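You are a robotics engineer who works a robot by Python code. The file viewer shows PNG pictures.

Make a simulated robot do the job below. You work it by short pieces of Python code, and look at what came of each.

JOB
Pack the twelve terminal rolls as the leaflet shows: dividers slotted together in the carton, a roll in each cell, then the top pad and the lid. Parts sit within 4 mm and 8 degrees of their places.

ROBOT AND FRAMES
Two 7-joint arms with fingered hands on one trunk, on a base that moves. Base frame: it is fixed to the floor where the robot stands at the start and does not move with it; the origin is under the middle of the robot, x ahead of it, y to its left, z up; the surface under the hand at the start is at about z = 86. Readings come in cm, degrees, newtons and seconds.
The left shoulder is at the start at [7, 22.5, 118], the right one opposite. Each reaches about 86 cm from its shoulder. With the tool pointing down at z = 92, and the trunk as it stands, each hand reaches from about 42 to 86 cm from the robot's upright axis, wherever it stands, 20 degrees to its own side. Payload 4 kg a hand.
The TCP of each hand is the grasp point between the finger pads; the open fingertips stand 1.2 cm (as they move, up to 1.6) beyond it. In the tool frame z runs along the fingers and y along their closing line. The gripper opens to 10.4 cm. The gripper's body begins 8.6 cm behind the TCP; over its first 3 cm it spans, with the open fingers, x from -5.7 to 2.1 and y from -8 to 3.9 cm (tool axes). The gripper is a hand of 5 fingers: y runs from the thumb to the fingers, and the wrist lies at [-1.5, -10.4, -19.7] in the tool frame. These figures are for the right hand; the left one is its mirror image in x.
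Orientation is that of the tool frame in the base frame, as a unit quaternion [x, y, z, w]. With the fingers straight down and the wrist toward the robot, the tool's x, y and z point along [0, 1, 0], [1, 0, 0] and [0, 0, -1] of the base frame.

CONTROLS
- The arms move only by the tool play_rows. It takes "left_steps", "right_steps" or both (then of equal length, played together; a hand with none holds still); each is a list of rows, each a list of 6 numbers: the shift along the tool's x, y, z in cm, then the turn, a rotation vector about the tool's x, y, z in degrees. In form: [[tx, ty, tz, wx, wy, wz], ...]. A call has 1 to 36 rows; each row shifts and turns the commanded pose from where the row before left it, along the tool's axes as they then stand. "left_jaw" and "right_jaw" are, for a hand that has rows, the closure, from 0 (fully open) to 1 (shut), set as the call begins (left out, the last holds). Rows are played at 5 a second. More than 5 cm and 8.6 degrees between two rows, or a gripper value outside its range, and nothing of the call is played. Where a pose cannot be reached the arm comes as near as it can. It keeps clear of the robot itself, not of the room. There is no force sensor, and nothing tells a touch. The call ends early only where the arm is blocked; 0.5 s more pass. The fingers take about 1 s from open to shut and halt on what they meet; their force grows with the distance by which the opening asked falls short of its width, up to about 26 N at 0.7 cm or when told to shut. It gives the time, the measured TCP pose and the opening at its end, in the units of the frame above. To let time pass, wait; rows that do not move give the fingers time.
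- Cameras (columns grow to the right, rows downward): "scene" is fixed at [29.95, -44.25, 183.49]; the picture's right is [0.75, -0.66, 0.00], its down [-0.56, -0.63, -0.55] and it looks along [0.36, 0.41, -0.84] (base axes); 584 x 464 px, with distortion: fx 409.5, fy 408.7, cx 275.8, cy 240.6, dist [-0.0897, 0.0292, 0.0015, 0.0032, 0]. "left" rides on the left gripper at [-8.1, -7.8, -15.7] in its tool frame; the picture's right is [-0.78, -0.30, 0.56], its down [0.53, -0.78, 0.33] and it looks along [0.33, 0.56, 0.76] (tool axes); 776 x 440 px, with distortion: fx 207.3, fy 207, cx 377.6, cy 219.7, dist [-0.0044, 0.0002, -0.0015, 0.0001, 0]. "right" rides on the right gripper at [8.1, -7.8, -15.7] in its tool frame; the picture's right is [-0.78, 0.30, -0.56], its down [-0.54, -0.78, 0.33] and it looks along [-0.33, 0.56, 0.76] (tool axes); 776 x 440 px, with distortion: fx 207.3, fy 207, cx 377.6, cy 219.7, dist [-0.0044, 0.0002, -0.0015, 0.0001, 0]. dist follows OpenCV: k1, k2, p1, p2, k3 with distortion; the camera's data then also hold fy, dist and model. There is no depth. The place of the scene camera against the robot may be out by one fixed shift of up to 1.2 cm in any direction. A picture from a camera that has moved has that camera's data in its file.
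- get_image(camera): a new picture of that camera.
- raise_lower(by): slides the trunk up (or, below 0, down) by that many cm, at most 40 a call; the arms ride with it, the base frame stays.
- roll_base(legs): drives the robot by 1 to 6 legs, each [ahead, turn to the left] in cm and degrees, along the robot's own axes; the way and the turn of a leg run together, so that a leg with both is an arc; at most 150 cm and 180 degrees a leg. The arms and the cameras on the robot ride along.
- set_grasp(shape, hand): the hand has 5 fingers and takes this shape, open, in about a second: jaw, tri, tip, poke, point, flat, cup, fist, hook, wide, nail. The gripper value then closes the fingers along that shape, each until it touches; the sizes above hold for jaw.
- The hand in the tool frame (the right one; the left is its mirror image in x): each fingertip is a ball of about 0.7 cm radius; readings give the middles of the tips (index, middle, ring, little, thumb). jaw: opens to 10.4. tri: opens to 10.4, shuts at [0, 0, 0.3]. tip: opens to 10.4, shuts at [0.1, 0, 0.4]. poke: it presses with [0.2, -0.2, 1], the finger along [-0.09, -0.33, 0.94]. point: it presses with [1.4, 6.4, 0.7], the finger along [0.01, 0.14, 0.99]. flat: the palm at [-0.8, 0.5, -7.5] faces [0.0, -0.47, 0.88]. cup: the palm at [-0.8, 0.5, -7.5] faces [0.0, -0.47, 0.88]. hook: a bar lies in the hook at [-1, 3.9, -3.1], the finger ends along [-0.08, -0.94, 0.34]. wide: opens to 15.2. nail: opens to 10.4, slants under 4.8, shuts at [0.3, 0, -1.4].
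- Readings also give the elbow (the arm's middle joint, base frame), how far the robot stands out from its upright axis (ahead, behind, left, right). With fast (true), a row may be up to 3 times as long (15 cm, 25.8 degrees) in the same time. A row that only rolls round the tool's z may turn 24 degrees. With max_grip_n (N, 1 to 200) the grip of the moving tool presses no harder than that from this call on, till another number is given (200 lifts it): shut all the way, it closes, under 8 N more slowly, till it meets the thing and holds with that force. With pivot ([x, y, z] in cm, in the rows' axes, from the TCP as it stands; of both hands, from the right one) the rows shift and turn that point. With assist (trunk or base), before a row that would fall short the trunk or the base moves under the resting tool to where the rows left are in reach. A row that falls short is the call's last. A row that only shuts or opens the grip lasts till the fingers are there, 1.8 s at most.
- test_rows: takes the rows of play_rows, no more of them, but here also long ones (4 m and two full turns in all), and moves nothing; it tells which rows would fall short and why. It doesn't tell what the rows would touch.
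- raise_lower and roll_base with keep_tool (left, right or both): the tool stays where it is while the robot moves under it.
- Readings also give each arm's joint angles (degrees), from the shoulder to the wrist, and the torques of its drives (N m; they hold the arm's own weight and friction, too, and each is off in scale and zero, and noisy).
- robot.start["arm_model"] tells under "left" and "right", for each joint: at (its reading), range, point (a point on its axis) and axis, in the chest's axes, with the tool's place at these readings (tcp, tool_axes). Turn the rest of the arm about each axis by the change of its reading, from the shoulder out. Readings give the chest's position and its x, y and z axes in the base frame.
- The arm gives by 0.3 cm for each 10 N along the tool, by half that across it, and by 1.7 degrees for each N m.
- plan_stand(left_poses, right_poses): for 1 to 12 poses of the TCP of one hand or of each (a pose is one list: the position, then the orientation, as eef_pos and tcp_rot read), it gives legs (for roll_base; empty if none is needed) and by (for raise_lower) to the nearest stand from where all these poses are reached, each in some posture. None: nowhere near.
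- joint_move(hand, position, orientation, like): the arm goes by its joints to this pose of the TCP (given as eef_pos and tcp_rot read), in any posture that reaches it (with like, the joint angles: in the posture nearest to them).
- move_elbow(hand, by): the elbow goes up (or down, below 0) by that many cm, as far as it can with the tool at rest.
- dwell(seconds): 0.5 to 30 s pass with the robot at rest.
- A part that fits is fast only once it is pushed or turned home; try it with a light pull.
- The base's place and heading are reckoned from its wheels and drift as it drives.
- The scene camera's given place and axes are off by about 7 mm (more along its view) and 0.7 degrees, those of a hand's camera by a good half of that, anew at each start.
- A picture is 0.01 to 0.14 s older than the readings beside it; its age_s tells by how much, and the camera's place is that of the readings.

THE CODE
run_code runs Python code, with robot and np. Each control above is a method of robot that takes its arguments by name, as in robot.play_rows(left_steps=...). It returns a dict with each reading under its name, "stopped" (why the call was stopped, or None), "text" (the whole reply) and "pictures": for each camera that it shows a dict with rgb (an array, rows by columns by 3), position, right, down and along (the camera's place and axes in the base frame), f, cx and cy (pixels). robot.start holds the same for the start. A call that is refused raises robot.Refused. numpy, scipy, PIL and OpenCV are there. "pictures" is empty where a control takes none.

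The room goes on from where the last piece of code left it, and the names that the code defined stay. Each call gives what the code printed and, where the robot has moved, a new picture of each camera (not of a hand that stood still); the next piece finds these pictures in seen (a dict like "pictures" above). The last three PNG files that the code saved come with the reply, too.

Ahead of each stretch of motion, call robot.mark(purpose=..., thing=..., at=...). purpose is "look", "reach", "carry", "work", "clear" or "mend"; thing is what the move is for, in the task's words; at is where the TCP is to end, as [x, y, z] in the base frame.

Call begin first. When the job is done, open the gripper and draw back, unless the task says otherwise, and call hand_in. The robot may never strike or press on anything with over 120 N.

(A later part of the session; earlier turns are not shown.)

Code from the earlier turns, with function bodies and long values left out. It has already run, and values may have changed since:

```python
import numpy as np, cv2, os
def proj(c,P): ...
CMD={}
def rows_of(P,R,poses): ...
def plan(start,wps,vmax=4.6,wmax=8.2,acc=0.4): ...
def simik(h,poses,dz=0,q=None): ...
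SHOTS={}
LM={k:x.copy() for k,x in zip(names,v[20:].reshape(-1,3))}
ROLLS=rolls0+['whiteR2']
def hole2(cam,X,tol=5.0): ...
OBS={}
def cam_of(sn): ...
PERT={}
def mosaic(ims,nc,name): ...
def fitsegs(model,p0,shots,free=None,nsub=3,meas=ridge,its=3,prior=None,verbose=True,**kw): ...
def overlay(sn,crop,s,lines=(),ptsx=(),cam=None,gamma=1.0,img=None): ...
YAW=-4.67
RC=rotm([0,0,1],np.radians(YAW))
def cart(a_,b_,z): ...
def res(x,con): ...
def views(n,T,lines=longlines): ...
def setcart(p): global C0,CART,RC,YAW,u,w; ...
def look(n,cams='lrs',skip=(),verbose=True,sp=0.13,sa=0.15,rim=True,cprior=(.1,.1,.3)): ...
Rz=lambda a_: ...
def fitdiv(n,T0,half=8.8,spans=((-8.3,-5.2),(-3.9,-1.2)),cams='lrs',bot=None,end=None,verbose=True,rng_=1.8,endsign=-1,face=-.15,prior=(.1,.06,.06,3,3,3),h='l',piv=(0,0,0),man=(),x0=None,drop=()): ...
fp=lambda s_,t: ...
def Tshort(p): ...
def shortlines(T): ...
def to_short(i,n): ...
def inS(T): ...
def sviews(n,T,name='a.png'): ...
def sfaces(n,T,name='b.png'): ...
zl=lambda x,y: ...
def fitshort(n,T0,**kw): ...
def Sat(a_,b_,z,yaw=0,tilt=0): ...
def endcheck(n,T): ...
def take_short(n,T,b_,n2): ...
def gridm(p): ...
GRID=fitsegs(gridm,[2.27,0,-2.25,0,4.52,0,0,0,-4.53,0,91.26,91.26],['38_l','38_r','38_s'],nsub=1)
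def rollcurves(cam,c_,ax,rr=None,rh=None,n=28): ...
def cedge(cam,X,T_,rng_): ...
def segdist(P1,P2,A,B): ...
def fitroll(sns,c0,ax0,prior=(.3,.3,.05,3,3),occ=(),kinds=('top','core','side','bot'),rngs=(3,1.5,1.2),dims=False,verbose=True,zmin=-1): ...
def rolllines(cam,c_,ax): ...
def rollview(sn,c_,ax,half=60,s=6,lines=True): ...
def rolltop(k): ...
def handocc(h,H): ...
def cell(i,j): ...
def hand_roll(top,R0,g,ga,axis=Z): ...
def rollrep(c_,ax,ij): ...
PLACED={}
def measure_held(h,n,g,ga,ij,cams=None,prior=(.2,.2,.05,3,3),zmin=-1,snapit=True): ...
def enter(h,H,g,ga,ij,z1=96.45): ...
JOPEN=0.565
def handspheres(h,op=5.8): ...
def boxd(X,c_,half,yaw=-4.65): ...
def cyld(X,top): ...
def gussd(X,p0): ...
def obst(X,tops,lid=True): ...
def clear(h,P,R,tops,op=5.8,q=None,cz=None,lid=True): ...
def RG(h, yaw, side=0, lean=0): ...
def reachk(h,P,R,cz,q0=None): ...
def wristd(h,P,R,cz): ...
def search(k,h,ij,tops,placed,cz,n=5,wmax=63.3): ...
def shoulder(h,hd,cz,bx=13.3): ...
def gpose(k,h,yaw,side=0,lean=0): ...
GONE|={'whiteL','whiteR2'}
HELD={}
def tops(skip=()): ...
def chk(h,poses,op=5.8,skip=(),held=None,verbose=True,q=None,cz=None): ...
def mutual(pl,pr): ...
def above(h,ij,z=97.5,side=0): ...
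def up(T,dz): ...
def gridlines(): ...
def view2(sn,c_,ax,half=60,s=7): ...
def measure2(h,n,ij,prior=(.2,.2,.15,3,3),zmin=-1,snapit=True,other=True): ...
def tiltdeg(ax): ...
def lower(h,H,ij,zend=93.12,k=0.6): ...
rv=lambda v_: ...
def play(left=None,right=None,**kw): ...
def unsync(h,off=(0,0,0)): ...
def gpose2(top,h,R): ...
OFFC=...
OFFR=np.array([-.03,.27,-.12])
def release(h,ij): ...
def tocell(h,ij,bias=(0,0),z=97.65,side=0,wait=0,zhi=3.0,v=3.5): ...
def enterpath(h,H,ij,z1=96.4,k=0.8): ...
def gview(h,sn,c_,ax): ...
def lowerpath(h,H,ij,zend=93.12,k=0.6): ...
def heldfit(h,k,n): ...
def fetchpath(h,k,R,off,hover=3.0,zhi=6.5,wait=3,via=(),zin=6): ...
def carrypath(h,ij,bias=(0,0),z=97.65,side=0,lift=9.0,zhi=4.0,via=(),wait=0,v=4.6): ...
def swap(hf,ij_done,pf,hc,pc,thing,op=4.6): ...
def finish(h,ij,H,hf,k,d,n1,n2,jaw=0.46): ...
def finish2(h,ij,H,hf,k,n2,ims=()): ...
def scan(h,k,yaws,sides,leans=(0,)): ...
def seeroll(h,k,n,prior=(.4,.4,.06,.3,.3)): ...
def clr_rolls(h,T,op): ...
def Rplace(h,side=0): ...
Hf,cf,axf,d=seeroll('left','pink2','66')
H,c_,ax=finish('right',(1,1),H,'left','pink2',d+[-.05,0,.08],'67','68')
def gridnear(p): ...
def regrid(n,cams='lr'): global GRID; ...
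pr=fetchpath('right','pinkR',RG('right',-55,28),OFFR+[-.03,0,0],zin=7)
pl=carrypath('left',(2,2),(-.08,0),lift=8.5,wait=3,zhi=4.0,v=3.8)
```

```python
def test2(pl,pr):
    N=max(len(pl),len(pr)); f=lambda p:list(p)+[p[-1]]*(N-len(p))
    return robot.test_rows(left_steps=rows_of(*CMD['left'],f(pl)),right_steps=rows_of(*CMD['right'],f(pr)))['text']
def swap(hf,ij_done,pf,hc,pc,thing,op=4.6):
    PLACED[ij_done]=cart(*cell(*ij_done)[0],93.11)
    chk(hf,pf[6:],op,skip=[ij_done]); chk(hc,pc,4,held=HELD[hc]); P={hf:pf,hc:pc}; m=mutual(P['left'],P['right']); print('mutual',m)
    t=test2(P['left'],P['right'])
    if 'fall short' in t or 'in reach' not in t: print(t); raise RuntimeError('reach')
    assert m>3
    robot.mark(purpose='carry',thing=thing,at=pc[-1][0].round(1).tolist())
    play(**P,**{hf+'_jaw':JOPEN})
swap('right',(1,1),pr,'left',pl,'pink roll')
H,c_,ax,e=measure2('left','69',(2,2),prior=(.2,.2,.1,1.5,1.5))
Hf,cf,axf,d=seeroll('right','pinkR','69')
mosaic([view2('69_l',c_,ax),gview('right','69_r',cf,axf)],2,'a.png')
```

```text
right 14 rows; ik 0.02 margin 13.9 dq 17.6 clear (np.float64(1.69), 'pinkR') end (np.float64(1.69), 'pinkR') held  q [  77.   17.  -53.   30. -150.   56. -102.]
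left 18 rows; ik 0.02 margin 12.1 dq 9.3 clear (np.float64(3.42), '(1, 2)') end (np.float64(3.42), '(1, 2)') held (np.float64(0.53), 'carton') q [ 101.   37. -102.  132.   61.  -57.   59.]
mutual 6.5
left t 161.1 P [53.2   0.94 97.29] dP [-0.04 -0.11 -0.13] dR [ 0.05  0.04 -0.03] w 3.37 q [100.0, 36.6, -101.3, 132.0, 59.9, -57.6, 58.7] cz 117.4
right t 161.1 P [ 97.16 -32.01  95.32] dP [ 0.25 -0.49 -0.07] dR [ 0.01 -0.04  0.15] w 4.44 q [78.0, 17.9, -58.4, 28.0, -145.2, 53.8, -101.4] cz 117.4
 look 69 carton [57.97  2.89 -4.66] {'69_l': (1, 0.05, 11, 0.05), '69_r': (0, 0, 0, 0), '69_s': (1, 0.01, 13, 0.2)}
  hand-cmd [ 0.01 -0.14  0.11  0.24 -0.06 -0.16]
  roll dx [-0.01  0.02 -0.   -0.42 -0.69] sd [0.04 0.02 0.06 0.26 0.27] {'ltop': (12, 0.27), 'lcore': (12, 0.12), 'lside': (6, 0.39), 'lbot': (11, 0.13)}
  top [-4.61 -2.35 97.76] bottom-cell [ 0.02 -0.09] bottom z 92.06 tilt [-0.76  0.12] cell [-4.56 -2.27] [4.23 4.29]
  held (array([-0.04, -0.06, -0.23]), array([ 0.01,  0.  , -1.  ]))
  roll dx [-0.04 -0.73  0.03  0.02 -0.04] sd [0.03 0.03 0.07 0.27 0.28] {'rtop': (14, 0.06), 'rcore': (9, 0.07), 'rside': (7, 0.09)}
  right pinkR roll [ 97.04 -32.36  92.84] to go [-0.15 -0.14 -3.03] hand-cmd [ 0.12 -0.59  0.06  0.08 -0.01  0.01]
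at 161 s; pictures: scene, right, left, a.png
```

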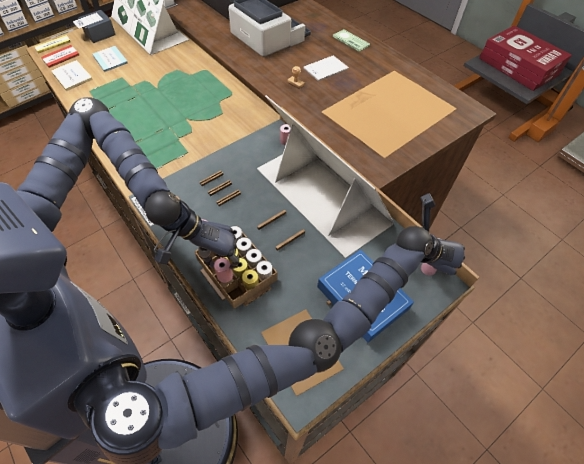

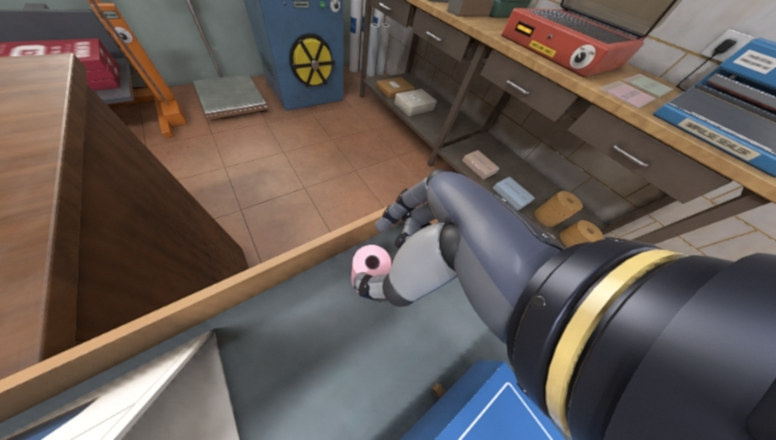

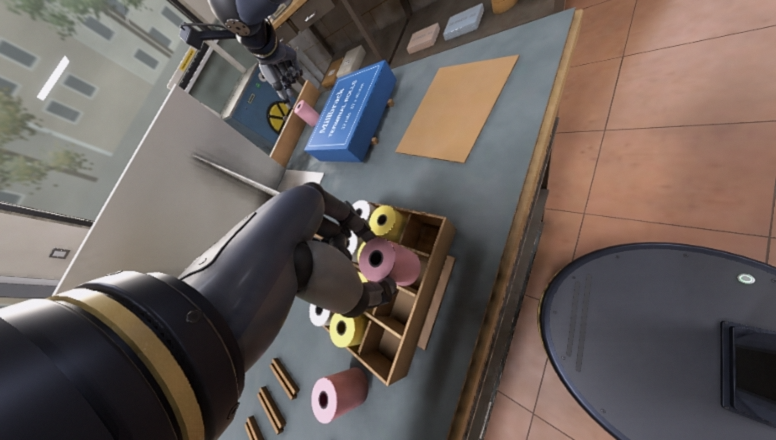

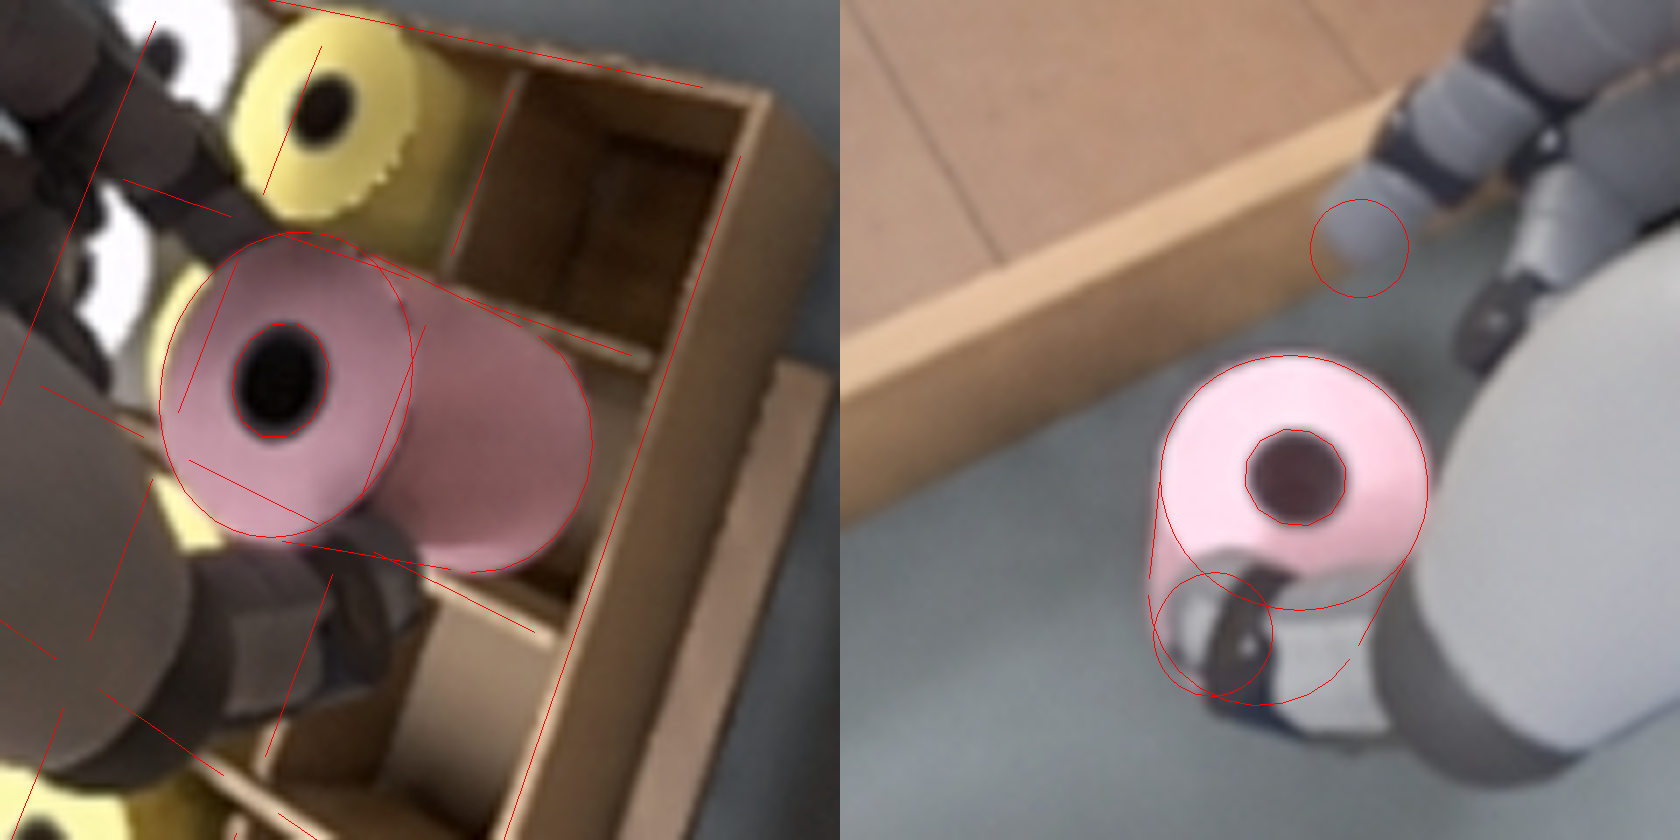

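```python
LM['pinkR'][:2]=cf[:2]
H,c_,ax=finish('left',(2,2),H,'right','pinkR',d,'70','71')
```

```text
left t 162.5 P [53.26  1.16 96.  ] dP [ 0.02  0.15 -0.17] dR [-0.19  0.1   0.13] w 3.37 q [98.0, 36.7, -102.3, 132.2, 57.0, -57.3, 59.3] cz 117.4
right t 162.5 P [ 97.18 -31.91  92.34] dP [ 0.42 -0.25 -0.02] dR [ 0.01 -0.04  0.15] w 5.36 q [76.1, 16.5, -59.1, 24.6, -145.3, 49.8, -100.9] cz 117.4
 look 70 carton [57.99  2.91 -4.66] {'70_l': (1, 0.04, 11, 0.04), '70_r': (0, 0, 0, 0), '70_s': (1, 0.01, 11, 0.12)}
  hand-cmd [-0.04  0.09  0.03 -0.11  0.02  0.02]
  roll dx [ 0.    0.03  0.01 -0.26  0.11] sd [0.08 0.02 0.11 0.41 0.87] {'ltop': (11, 0.22), 'lcore': (12, 0.1), 'lside': (7, 0.09)}
  top [-4.69 -2.16 96.43] bottom-cell [-0.07  0.07] bottom z 90.73 tilt [-0.66  0.5 ] cell [-4.56 -2.27] [4.23 4.3 ]
  held (array([-0.02, -0.08, -0.23]), array([ 0.01, -0.  , -1.  ]))
  roll dx [-0.03  0.14 -0.04  0.05 -0.03] sd [0.02 0.02 0.06 0.21 0.26] {'rtop': (21, 0.13), 'rcore': (12, 0.13), 'rside': (9, 0.04), 'rbot': (2, 0.08)}
  right pinkR roll [ 97.01 -32.22  92.77] to go [-0.15 -0.12  0.18] hand-cmd [ 0.23 -0.33 -0.18  0.01 -0.04  0.15]
left t 164.0 P [53.27  1.08 92.69] dP [-0.06  0.11 -0.2 ] dR [-0.19  0.1   0.13] w 3.33 q [93.0, 36.1, -104.4, 130.9, 50.2, -56.5, 60.6] cz 117.4
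right t 164.0 P [ 97.18 -31.92  92.34] dP [ 0.42 -0.26 -0.02] dR [-0.13  0.03  0.13] w 3.62 q [76.1, 16.5, -59.1, 24.7, -145.3, 49.8, -100.9] cz 117.4
 look 71 carton [57.99  2.9  -4.67] {'71_l': (1, 0.04, 10, 0.05), '71_r': (0, 0, 0, 0), '71_s': (1, 0.01, 9, 0.1)}
  hand-cmd [ 0.05 -0.   -0.03 -0.09 -0.01  0.02]
  roll dx [-0.07 -0.01  0.13 -0.1  -0.3 ] sd [0.09 0.02 0.12 0.82 0.75] {'ltop': (12, 0.34), 'lcore': (12, 0.05), 'lside': (2, 0.14)}
  top [-4.58 -2.28 93.21] bottom-cell [ 0.08 -0.06] bottom z 87.52 tilt [-1.    0.55] cell [-4.56 -2.27] [4.23 4.3 ]
  held (array([-0.08, -0.12, -0.36]), array([ 0.01, -0.  , -1.  ]))
  roll dx [ 0.05  0.02 -0.12 -0.03 -0.83] sd [0.04 0.04 0.11 0.8  1.1 ] {'rtop': (13, 0.08), 'rcore': (12, 0.13), 'rside': (9, 0.07), 'rbot': (1, 0.13)}
  right holds (array([ 0.13,  0.34, -0.5 ]), array([ 0.46, -0.01, -0.89])) w 3.62 tilt 0.8
at 164 s; pictures: scene, right, left, a.png
```

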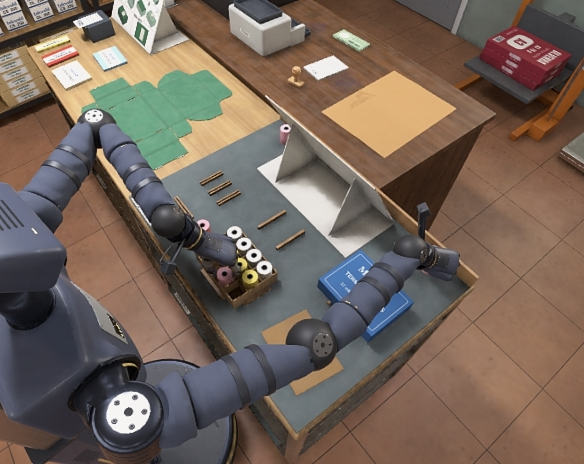

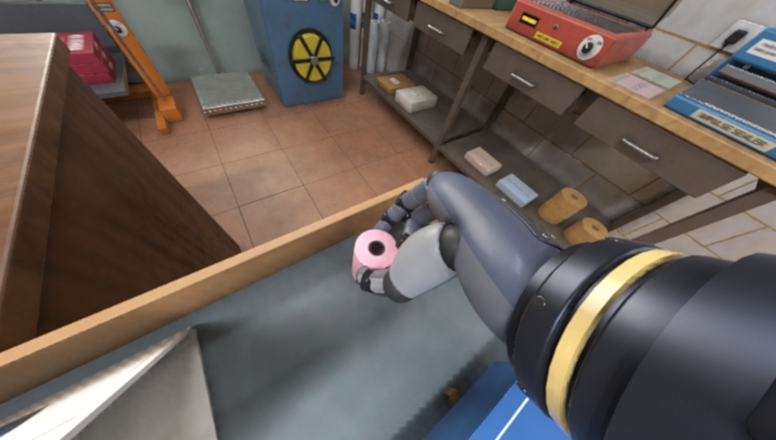

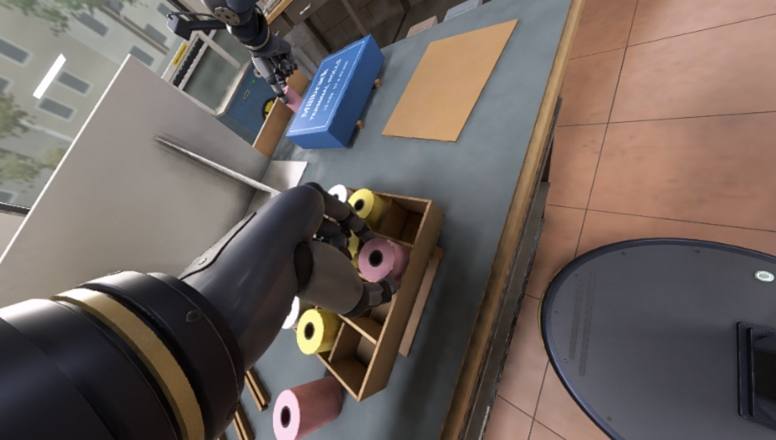

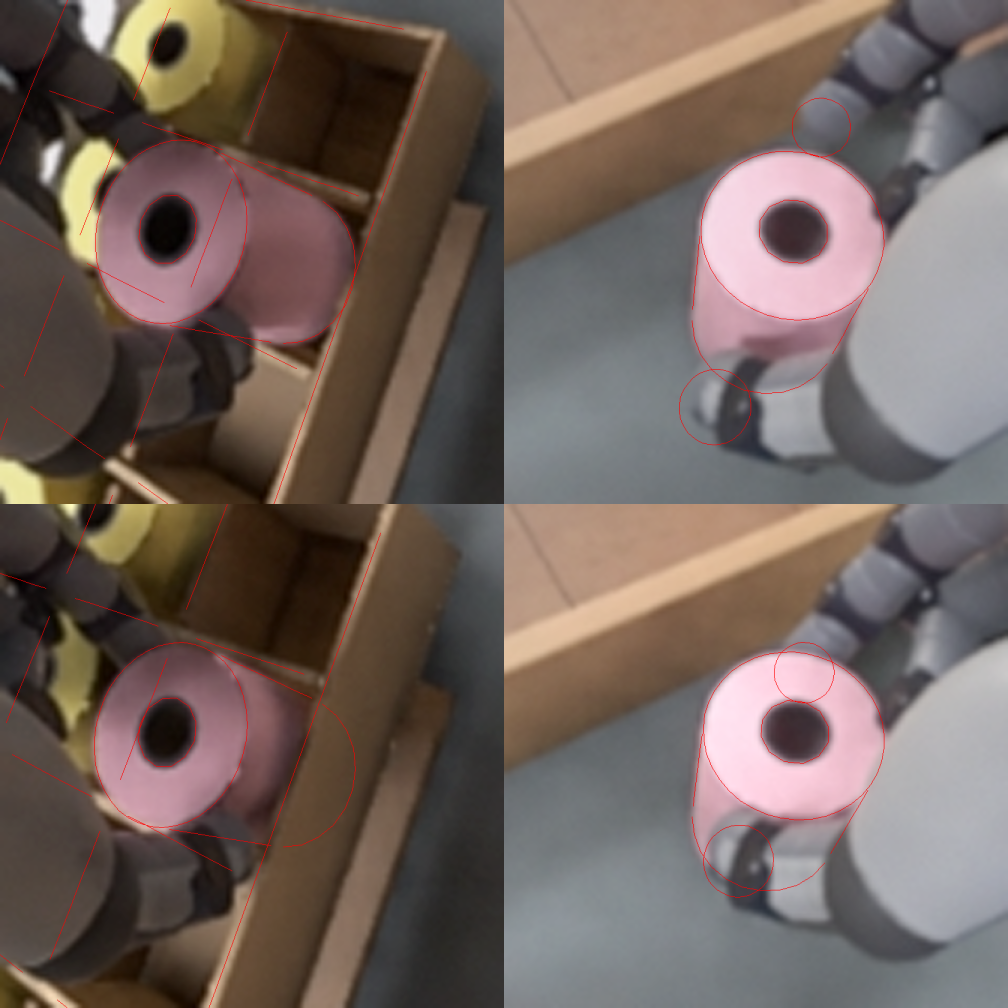

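```python
PLACED[(2,2)]=cart(*cell(2,2)[0],93.11)
scan('left','pink1',(-50,-45,-35),(0,))
pl=fetchpath('left','pink1',RG('left',-46),OFFC['left']+[-.05,-.08,.05],zin=5,zhi=5.5)
pr=carrypath('right',(2,3),(-.08,-.06),side=28,lift=8.5)
print(clr_rolls('right',above('right',(2,3),93.15,28),4.0))
swap('left',(2,2),pl,'right',pr,'pink roll')
H,c_,ax,e=measure2('right','72',(2,3),prior=(.2,.2,.1,1.5,1.5))
Hf,cf,axf,d=seeroll('left','pink1','72')
mosaic([view2('72_r',c_,ax),view2('72_l',c_,ax),gview('left','72_l',cf,axf)],2,'a.png')
```

```text
lean 0 side 0 -50: e0.0 m12 c1.57 (1, 0) up6.93 | -45: e0.0 m12 c1.9 (1, 0) up7.06 | -35: e0.0 m11 c2.4 carton up7.35
[(0.15, 'carton'), (0.23, '(2, 2)'), (0.6, '(1, 3)')]
left 6 rows; ik 0.01 margin 11.7 dq 13.5 clear (np.float64(1.75), 'pink1') end (np.float64(1.75), 'pink1') held  q [ 101.   65. -108.  127.   77.  -46.   21.]
right 19 rows; ik 0.02 margin 17.1 dq 17.1 clear (np.float64(2.06), 'rail') end (np.float64(3.09), '(2, 2)') held (np.float64(0.53), 'carton') q [  56.   48.  -58.  127. -102.   63. -143.]
mutual 12.5
left t 168.2 P [58.12 17.38 95.32] dP [ 0.    0.2  -0.15] dR [ 0.11  0.04 -0.21] w 4.46 q [99.1, 65.7, -105.3, 126.9, 76.6, -46.9, 20.2] cz 117.48
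right t 168.2 P [52.7  -3.67 97.21] dP [0.22 0.07 0.06] dR [ 0.17  0.32 -0.08] w 3.47 q [57.9, 47.5, -59.7, 125.9, -101.3, 62.0, -142.6] cz 117.48
 look 72 carton [57.98  2.88 -4.69] {'72_l': (0, 0, 10, 0.04), '72_r': (1, 0.33, 10, 0.07), '72_s': (2, 0.12, 15, 0.11)}
  hand-cmd [ 0.04  0.06 -0.13  0.34  0.48  0.03]
  roll dx [-0.01  0.01  0.09 -0.89  0.68] sd [0.01 0.02 0.01 0.2  0.14] {'rtop': (12, 0.3), 'rcore': (12, 0.27), 'rside': (8, 0.35), 'rbot': (1, 0.21), 'ltop': (19, 0.13), 'lcore': (12, 0.32), 'lside': (11, 0.09), 'lbot': (9, 0.15)}
  top [-4.59 -6.8  97.61] bottom-cell [-0.14 -0.04] bottom z 91.91 tilt [1.11 0.65] cell [-4.56 -6.83] [4.22 4.21]
  held (array([ 0.19,  0.34, -0.58]), array([ 0.46,  0.01, -0.89]))
  roll dx [ 0.08 -0.04 -0.17 -0.14  0.37] sd [0.04 0.01 0.06 0.22 0.3 ] {'ltop': (23, 0.19), 'lcore': (12, 0.06), 'lside': (13, 0.16), 'lbot': (6, 0.1)}
  left pink1 roll [58.09 17.21 92.64] to go [ 0.04 -0.05 -3.06] hand-cmd [ 0.04  0.01 -0.11  0.24 -0.08 -0.26]
at 168 s; pictures: scene, right, left, a.png
```

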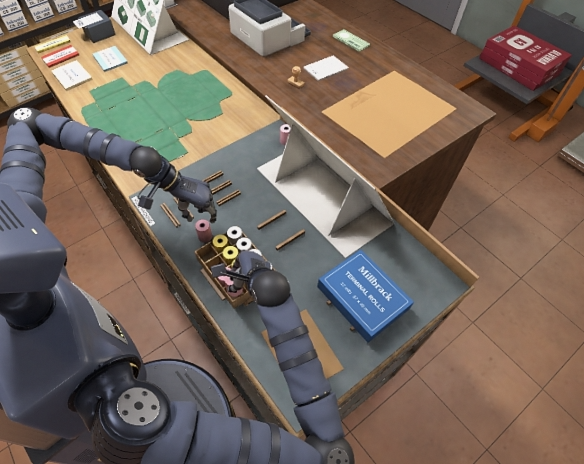

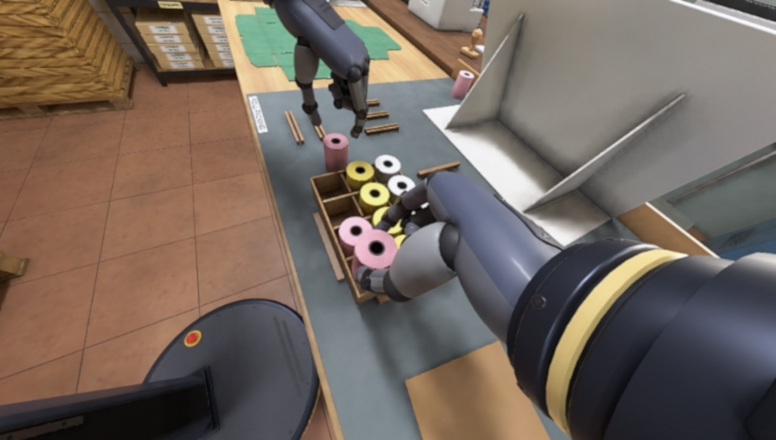

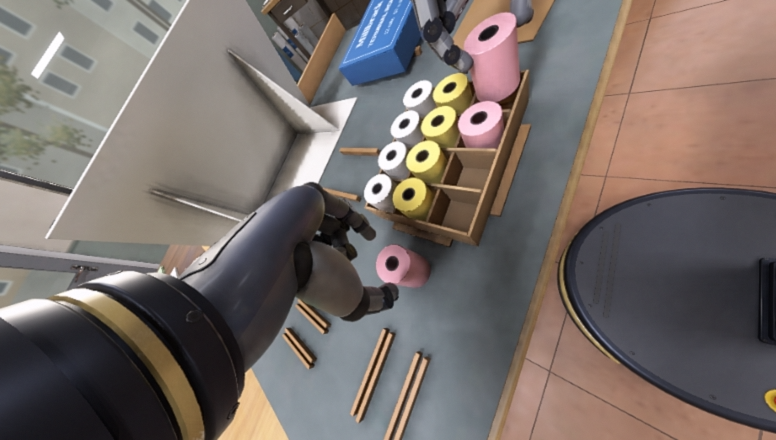

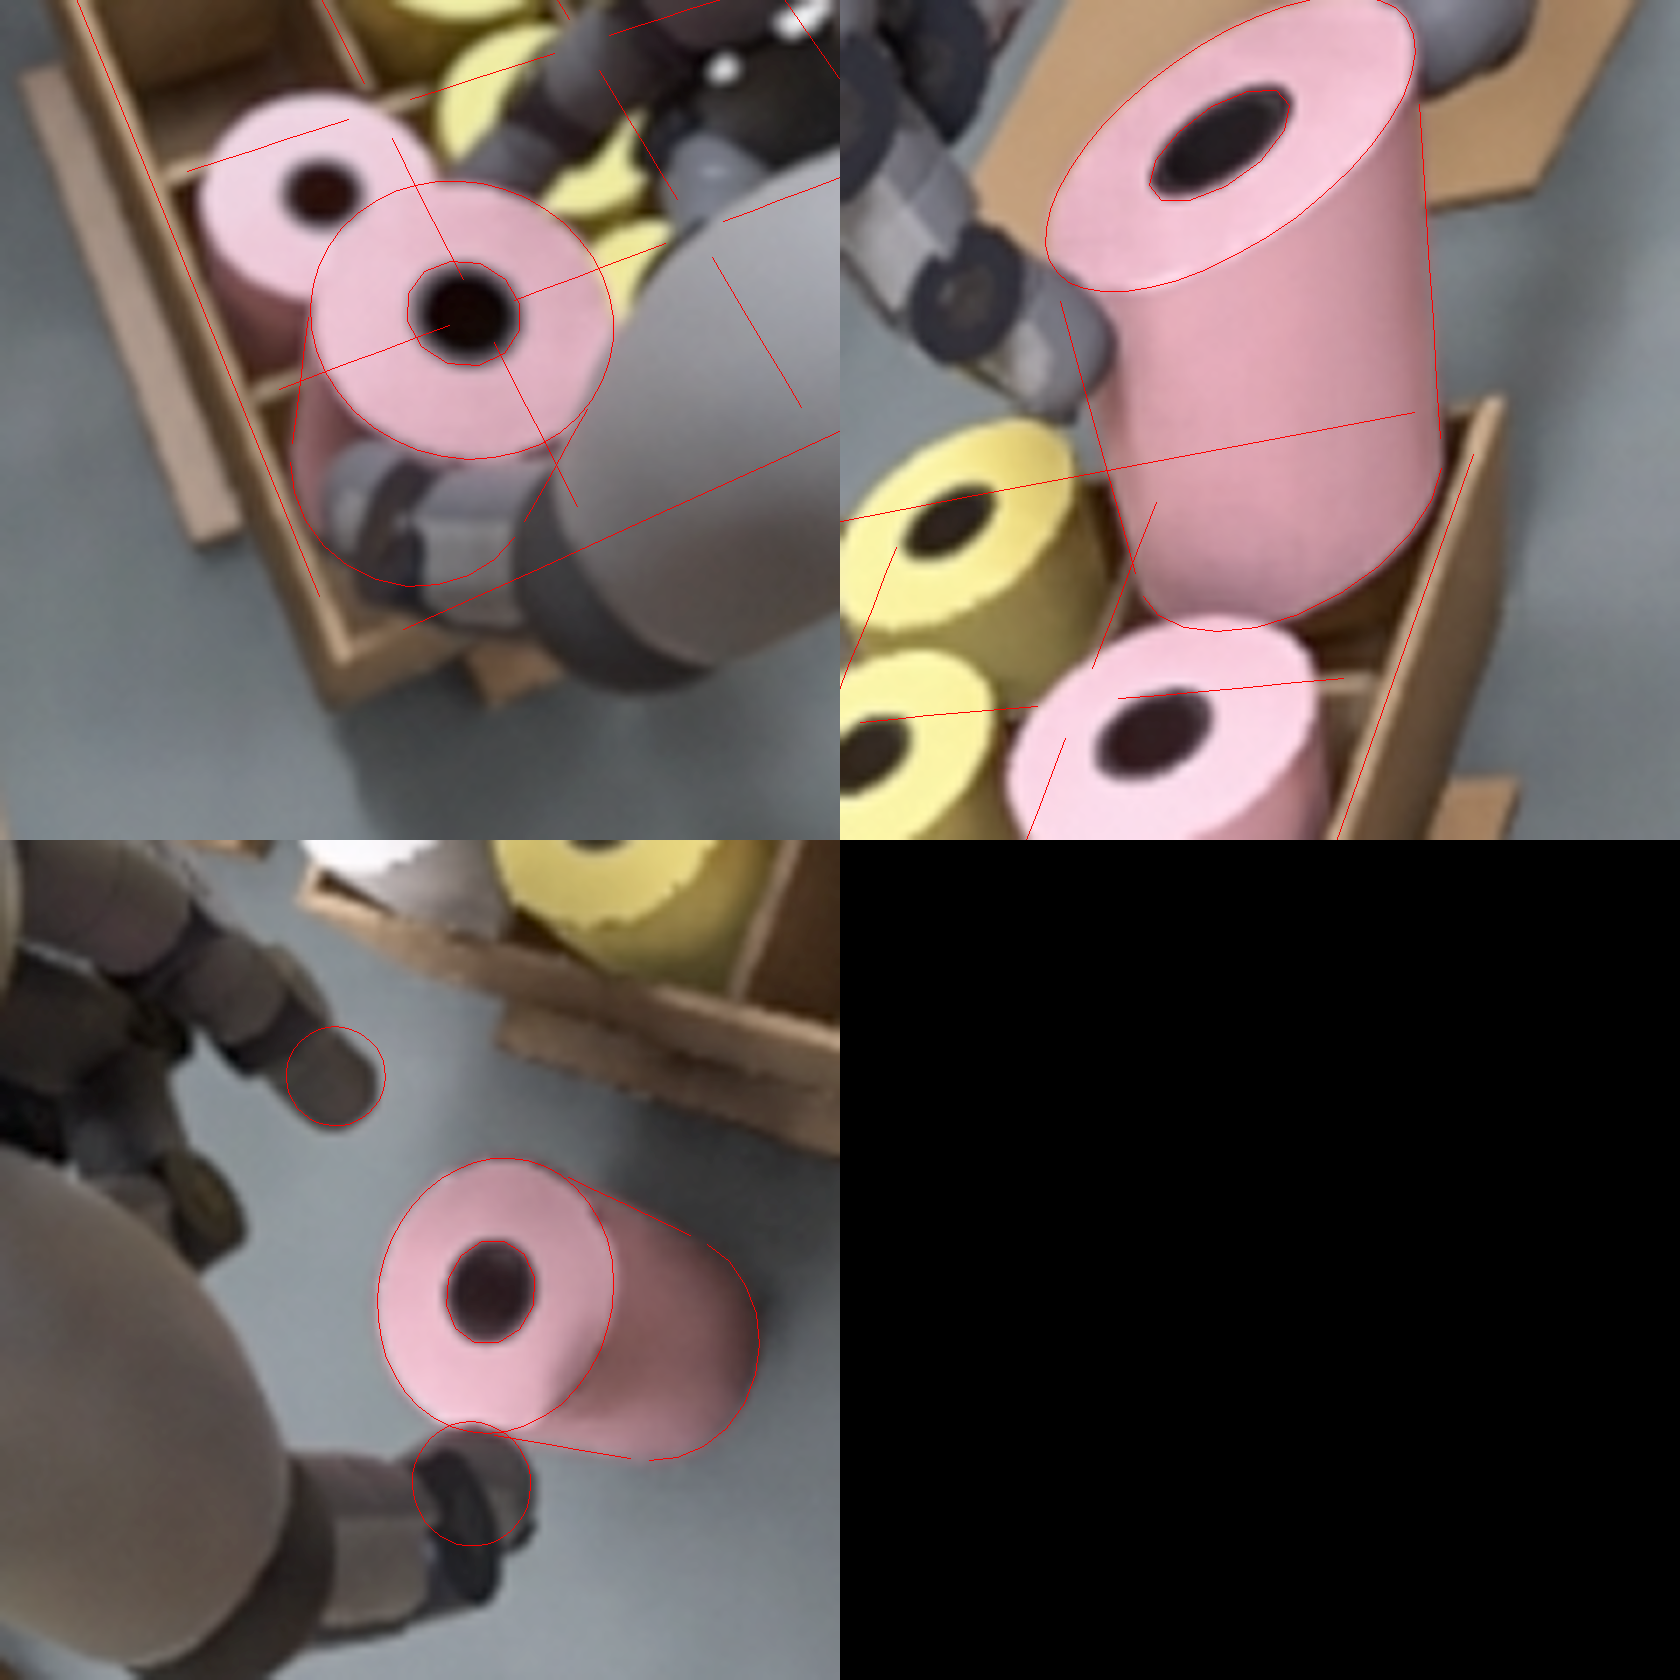

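```python
lowerpath.__defaults__=(93.18,0.6)
H,c_,ax=finish('right',(2,3),H,'left','pink1',d+[-.04,0,.06],'73','74')
```

```text
left t 169.9 P [58.16 17.36 92.24] dP [ 0.04  0.24 -0.23] dR [ 0.11  0.04 -0.21] w 5.42 q [99.1, 64.5, -110.8, 126.2, 71.9, -42.5, 22.5] cz 117.08
right t 169.9 P [53.04 -3.54 96.03] dP [0.48 0.16 0.23] dR [-0.28 -0.13  0.07] w 3.47 q [57.0, 48.1, -60.9, 125.9, -103.0, 59.9, -143.4] cz 117.08
 look 73 carton [57.97  2.84 -4.67] {'73_l': (0, 0, 12, 0.02), '73_r': (0, 0, 10, 0.04), '73_s': (1, 0.01, 14, 0.1)}
  hand-cmd [ 0.18  0.14 -0.12 -0.35  0.15  0.  ]
  roll dx [ 0.07  0.04 -0.2  -0.27  0.96] sd [0.04 0.04 0.11 1.41 0.92] {'rtop': (10, 0.11), 'rcore': (12, 0.16), 'rside': (6, 0.21)}
  top [-4.33 -6.59 96.07] bottom-cell [0.14 0.17] bottom z 90.37 tilt [1.05 0.71] cell [-4.57 -6.83] [4.19 4.21]
  held (array([ 0.08,  0.42, -0.4 ]), array([ 0.46,  0.03, -0.89]))
  roll dx [ 0.08 -0.1  -0.18 -0.15  0.1 ] sd [0.04 0.01 0.05 0.2  0.22] {'ltop': (19, 0.2), 'lcore': (12, 0.11), 'lside': (11, 0.07), 'lbot': (6, 0.12)}
  left pink1 roll [58.09 17.16 92.63] to go [-0.02 -0.01 -0.13] hand-cmd [ 0.09 -0.04 -0.06  0.1  -0.13 -0.3 ]
left t 171.2 P [58.15 17.39 92.22] dP [ 0.03  0.27 -0.25] dR [ 0.11  0.04 -0.21] w 3.61 q [99.1, 64.6, -110.8, 126.2, 71.9, -42.5, 22.5] cz 117.08
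right t 171.2 P [52.6  -3.73 93.05] dP [0.12 0.05 0.27] dR [-0.23 -0.    0.04] w 3.46 q [53.5, 48.7, -62.5, 125.4, -106.0, 56.9, -145.2] cz 117.08
 look 74 carton [57.98  2.88 -4.68] {'74_l': (0, 0, 12, 0.06), '74_r': (0, 0, 7, 0.01), '74_s': (1, 0.01, 11, 0.13)}
  hand-cmd [-0.04  0.02  0.2  -0.27  0.03 -0.02]
  roll dx [ 0.07  0.1  -0.13  0.77 -1.11] sd [0.01 0.01 0.01 0.26 0.44] {'rtop': (15, 0.17), 'rcore': (12, 0.21), 'rside': (2, 0.06), 'ltop': (20, 0.1), 'lcore': (12, 0.25), 'lside': (1, 0.22)}
  top [-4.56 -6.74 93.25] bottom-cell [0.02 0.11] bottom z 87.55 tilt [-0.1  -0.25] cell [-4.57 -6.83] [4.2  4.21]
  held (array([ 0.04,  0.53, -0.27]), array([ 0.46,  0.  , -0.89]))
  roll dx [ 0.29 -0.15 -0.82 -0.65  1.02] sd [0.05 0.02 0.07 0.31 0.34] {'ltop': (10, 0.22), 'lcore': (12, 0.16), 'lside': (8, 0.29), 'lbot': (4, 0.05)}
  left holds (array([ 0.01, -0.12, -0.13]), array([ 0.02,  0.  , -1.  ])) w 3.61 tilt 1.2
at 171 s; pictures: scene, right, left, a.png
```

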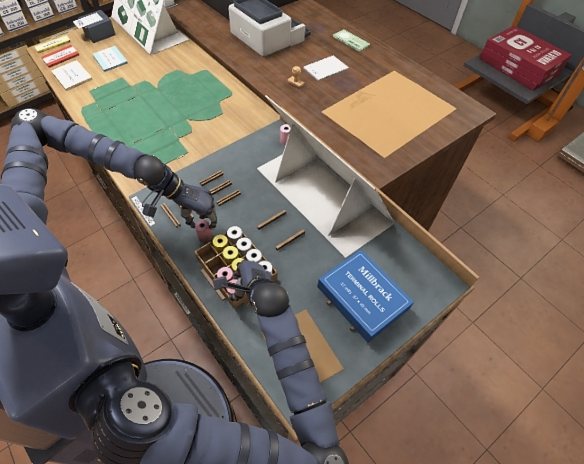

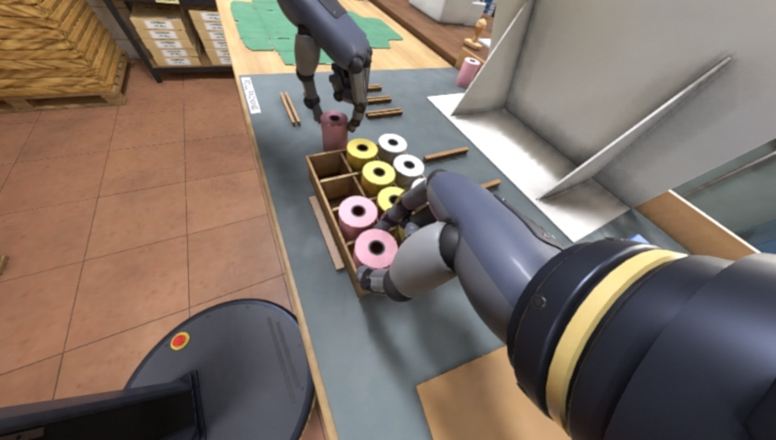

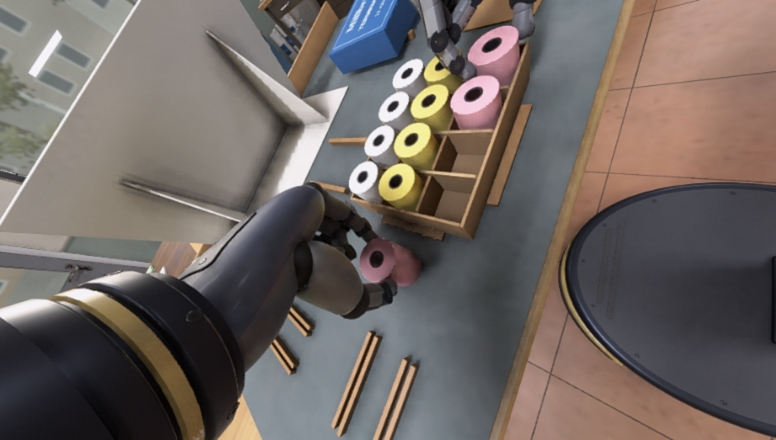

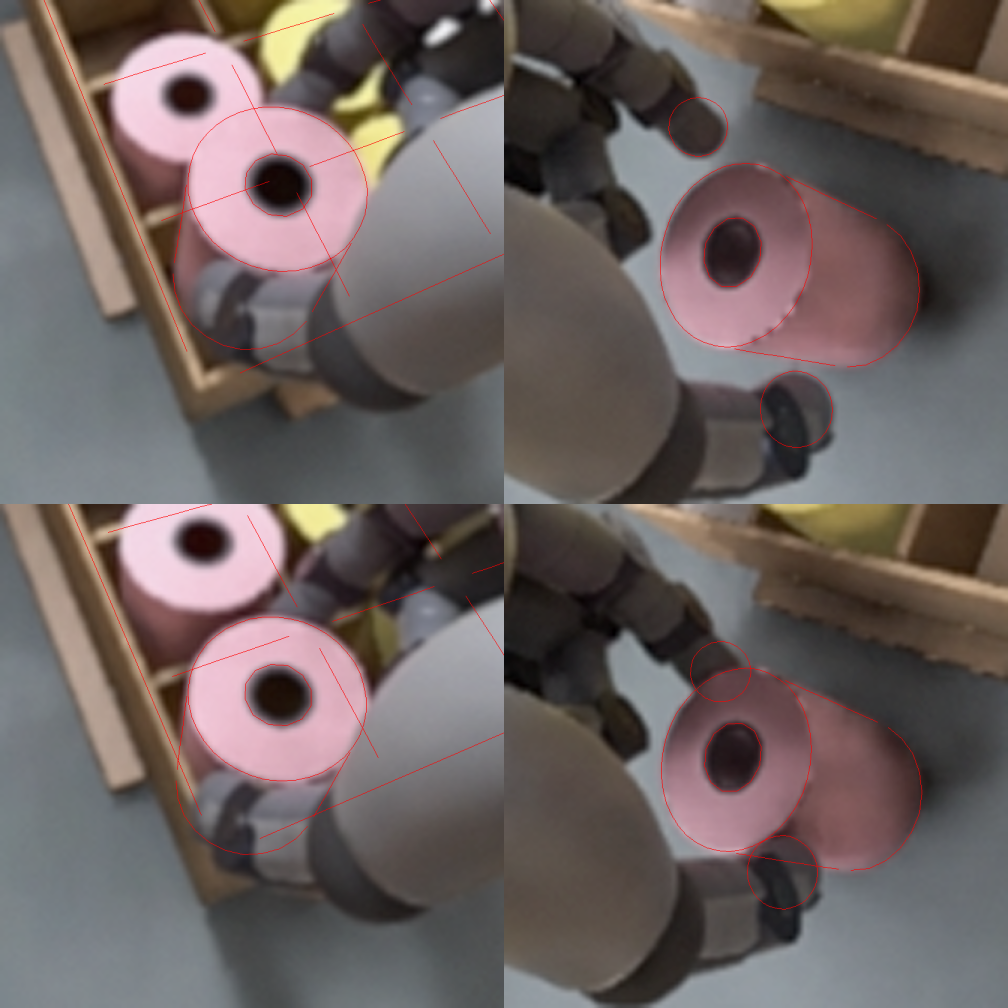

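```python
CELLS=[]
for ij in PLACED:
    X=cart(*cell(*ij)[0],93.15); got=[]
    for sn in ('51_l','52_l','54_r','55_r','57_l','58_l','60_r','61_r','63_l','66_r','69_l','70_l','72_l','72_r','73_l'):
        h=hole2(cam_of(sn),X)
        if h is not None and 0.55<h[2]<0.78 and h[1]>0.94 and np.linalg.norm((h[3]-X)[:2])<0.45: got.append((h[3]-X)@RC)
    got=np.array(got); print(ij,len(got),np.median(got,0)[:2] if len(got) else None,got.std(0)[:2] if len(got) else None)
    if len(got)>=2: LM['c%d%d'%ij]=X+RC@np.r_[np.clip(np.median(got,0)[:2],-.13,.13),0]; CELLS.append('c%d%d'%ij)
def detect(sn,keys=None,verbose=True,skip=()):
    cam=cam_of(sn); o=[]
    for k in keys or (list(ROLLS)+CELLS):
        if k in skip or k in GONE: continue
        h=hole2(cam,LM[k])
        if h is not None and 0.55<h[2]<0.78 and h[1]>0.94 and (k not in CELLS or np.linalg.norm((h[3]-LM[k])[:2])<0.9):
            OBS[(sn,k)]=(h[0],0.08); o.append(f"{k}{(h[3]-LM[k])[:2]}")
    if verbose: print(sn,*o)
for s in ('74_l','74_r'): print(PERT[s]); PERT[s]=PERT['73'+s[2:]].copy() if s=='74_l' else np.zeros(6)
HELD['right']=(np.array([.15,.36,-.52]),np.array([.46,.01,-.888]))
H,c_,ax,e=measure2('right','74',(2,3),prior=(.2,.2,.15,1,1),zmin=91.5,snapit=False)
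Hf,cf,axf=heldfit('left','pink1','74')
```

```text
(0, 1) 6 [-0.07 -0.06] [0.03 0.03]
(0, 2) 8 [-0.02  0.02] [0.03 0.02]
(0, 0) 8 [-0.01  0.02] [0.03 0.02]
(0, 3) 4 [0.   0.04] [0.03 0.04]
(1, 0) 7 [-0.04  0.03] [0.02 0.02]
(1, 3) 3 [0.17 0.08] [0.03 0.05]
(1, 2) 2 [-0.04 -0.  ] [0.   0.03]
(1, 1) 3 [ 0.12 -0.12] [0.   0.02]
(2, 2) 3 [ 0.08 -0.  ] [0.01 0.03]
[ 0.11 -0.16  0.55  0.13  0.14  0.  ]
[-0.02  0.24  0.03 -0.1   0.   -0.  ]
 look 74 carton [57.97  2.9  -4.75] {'74_l': (8, 0.27, 13, 0.09), '74_r': (5, 0.13, 7, 0.04), '74_s': (6, 0.15, 11, 0.11)}
  hand-cmd [-0.07  0.    0.26 -0.32  0.06 -0.16]
  roll dx [ 0.03  0.01  0.03 -0.23 -0.17] sd [0.01 0.01 0.01 0.26 0.36] {'rtop': (15, 0.15), 'rcore': (12, 0.26), 'rside': (3, 0.02), 'ltop': (19, 0.08), 'lcore': (12, 0.17), 'lside': (2, 0.19)}
  top [-4.65 -6.92 93.6 ] bottom-cell [-0.09 -0.13] bottom z 87.9 tilt [-0.05  0.4 ] cell [-4.56 -6.83] [4.22 4.21]
  held (array([ 0.15,  0.39, -0.55]), array([ 0.46,  0.01, -0.89]))
  roll dx [ 0.11  0.03 -0.19 -0.53  0.95] sd [0.05 0.02 0.07 0.31 0.34] {'ltop': (10, 0.23), 'lcore': (12, 0.16), 'lside': (8, 0.29), 'lbot': (4, 0.05)}
  left holds (array([ 0.01, -0.12, -0.13]), array([ 0.02,  0.  , -1.  ])) w 3.61 tilt 1.1
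at 171 s; pictures: a.png
```

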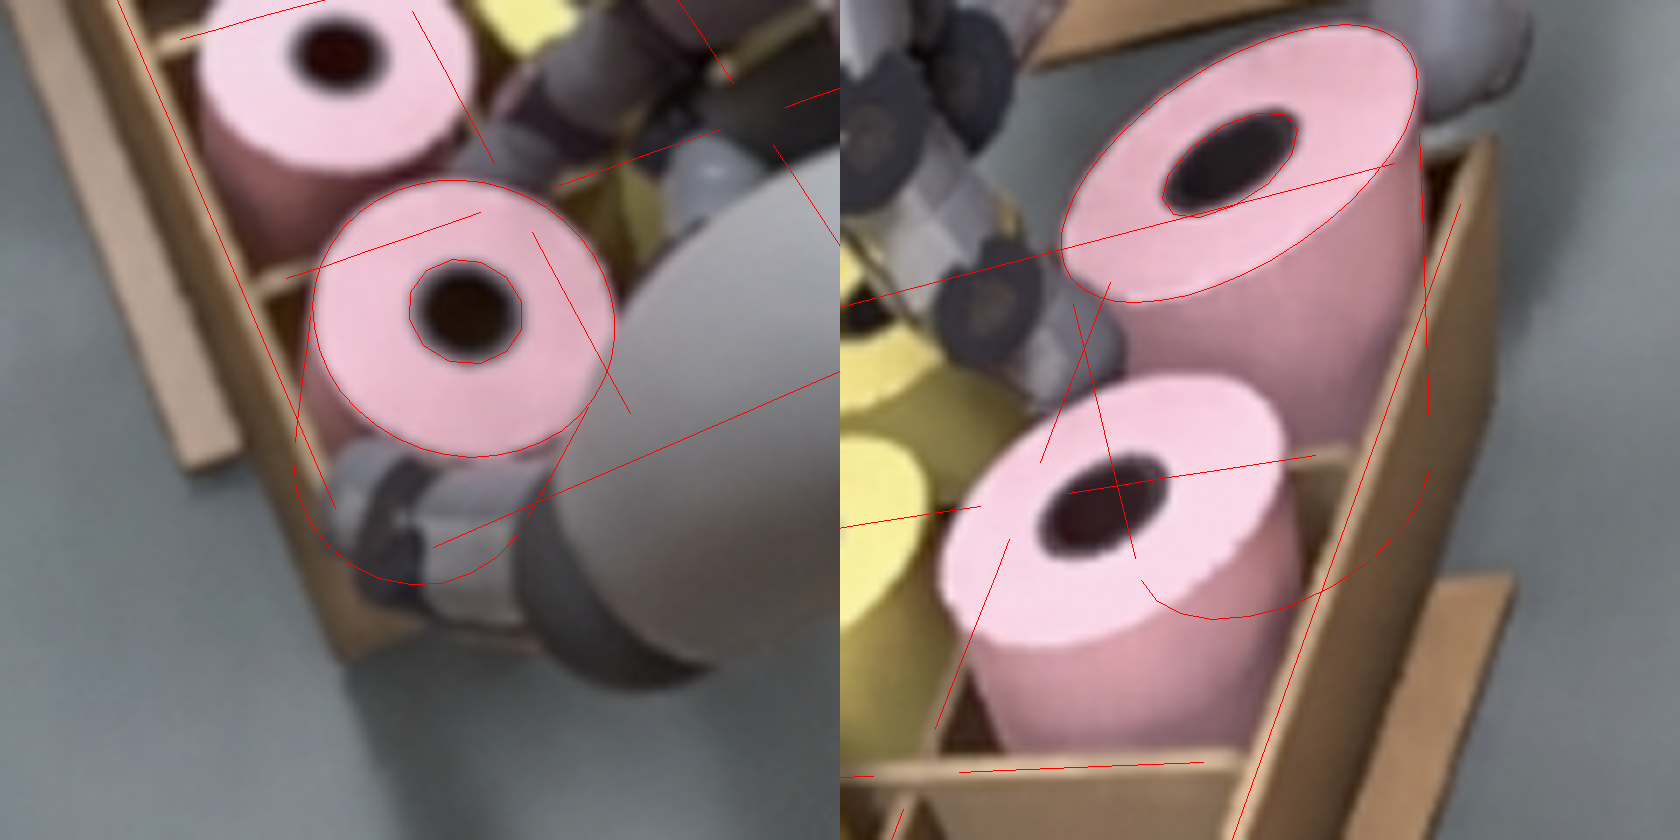

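```python
def rect(p,z=None):
    c_=np.array([p[0],p[1],p[2] if z is None else z]); a=np.radians(p[3]); U=np.array([np.cos(a),np.sin(a),0]); V=np.array([-np.sin(a),np.cos(a),0])
    return [c_+U*sa*p[4]/2+V*sb*p[5]/2 for sa,sb in ((1,1),(1,-1),(-1,-1),(-1,1))]
PAD=np.array([55.6,-25.1,87.5,-13,12.9,17.3])
ims=[]
for sn in ('51_l','53_l','69_l','71_l','65_l','62_r','74_r','56_r','47_s'):
    cam=cam_of(sn); C=rect(PAD); q=proj(cam,C); H_,W_=cam['rgb'].shape[:2]; m=np.clip(q,0,[W_,H_]).mean(0).astype(int)
    x0=int(np.clip(m[0]-85,0,W_-170)); y0=int(np.clip(m[1]-75,0,H_-150))
    ims.append(overlay(sn,(x0,y0,x0+170,y0+150),3,[C+C[:1]]))
mosaic(ims,3,'a.png')
```

```text
at 171 s; pictures: a.png
```

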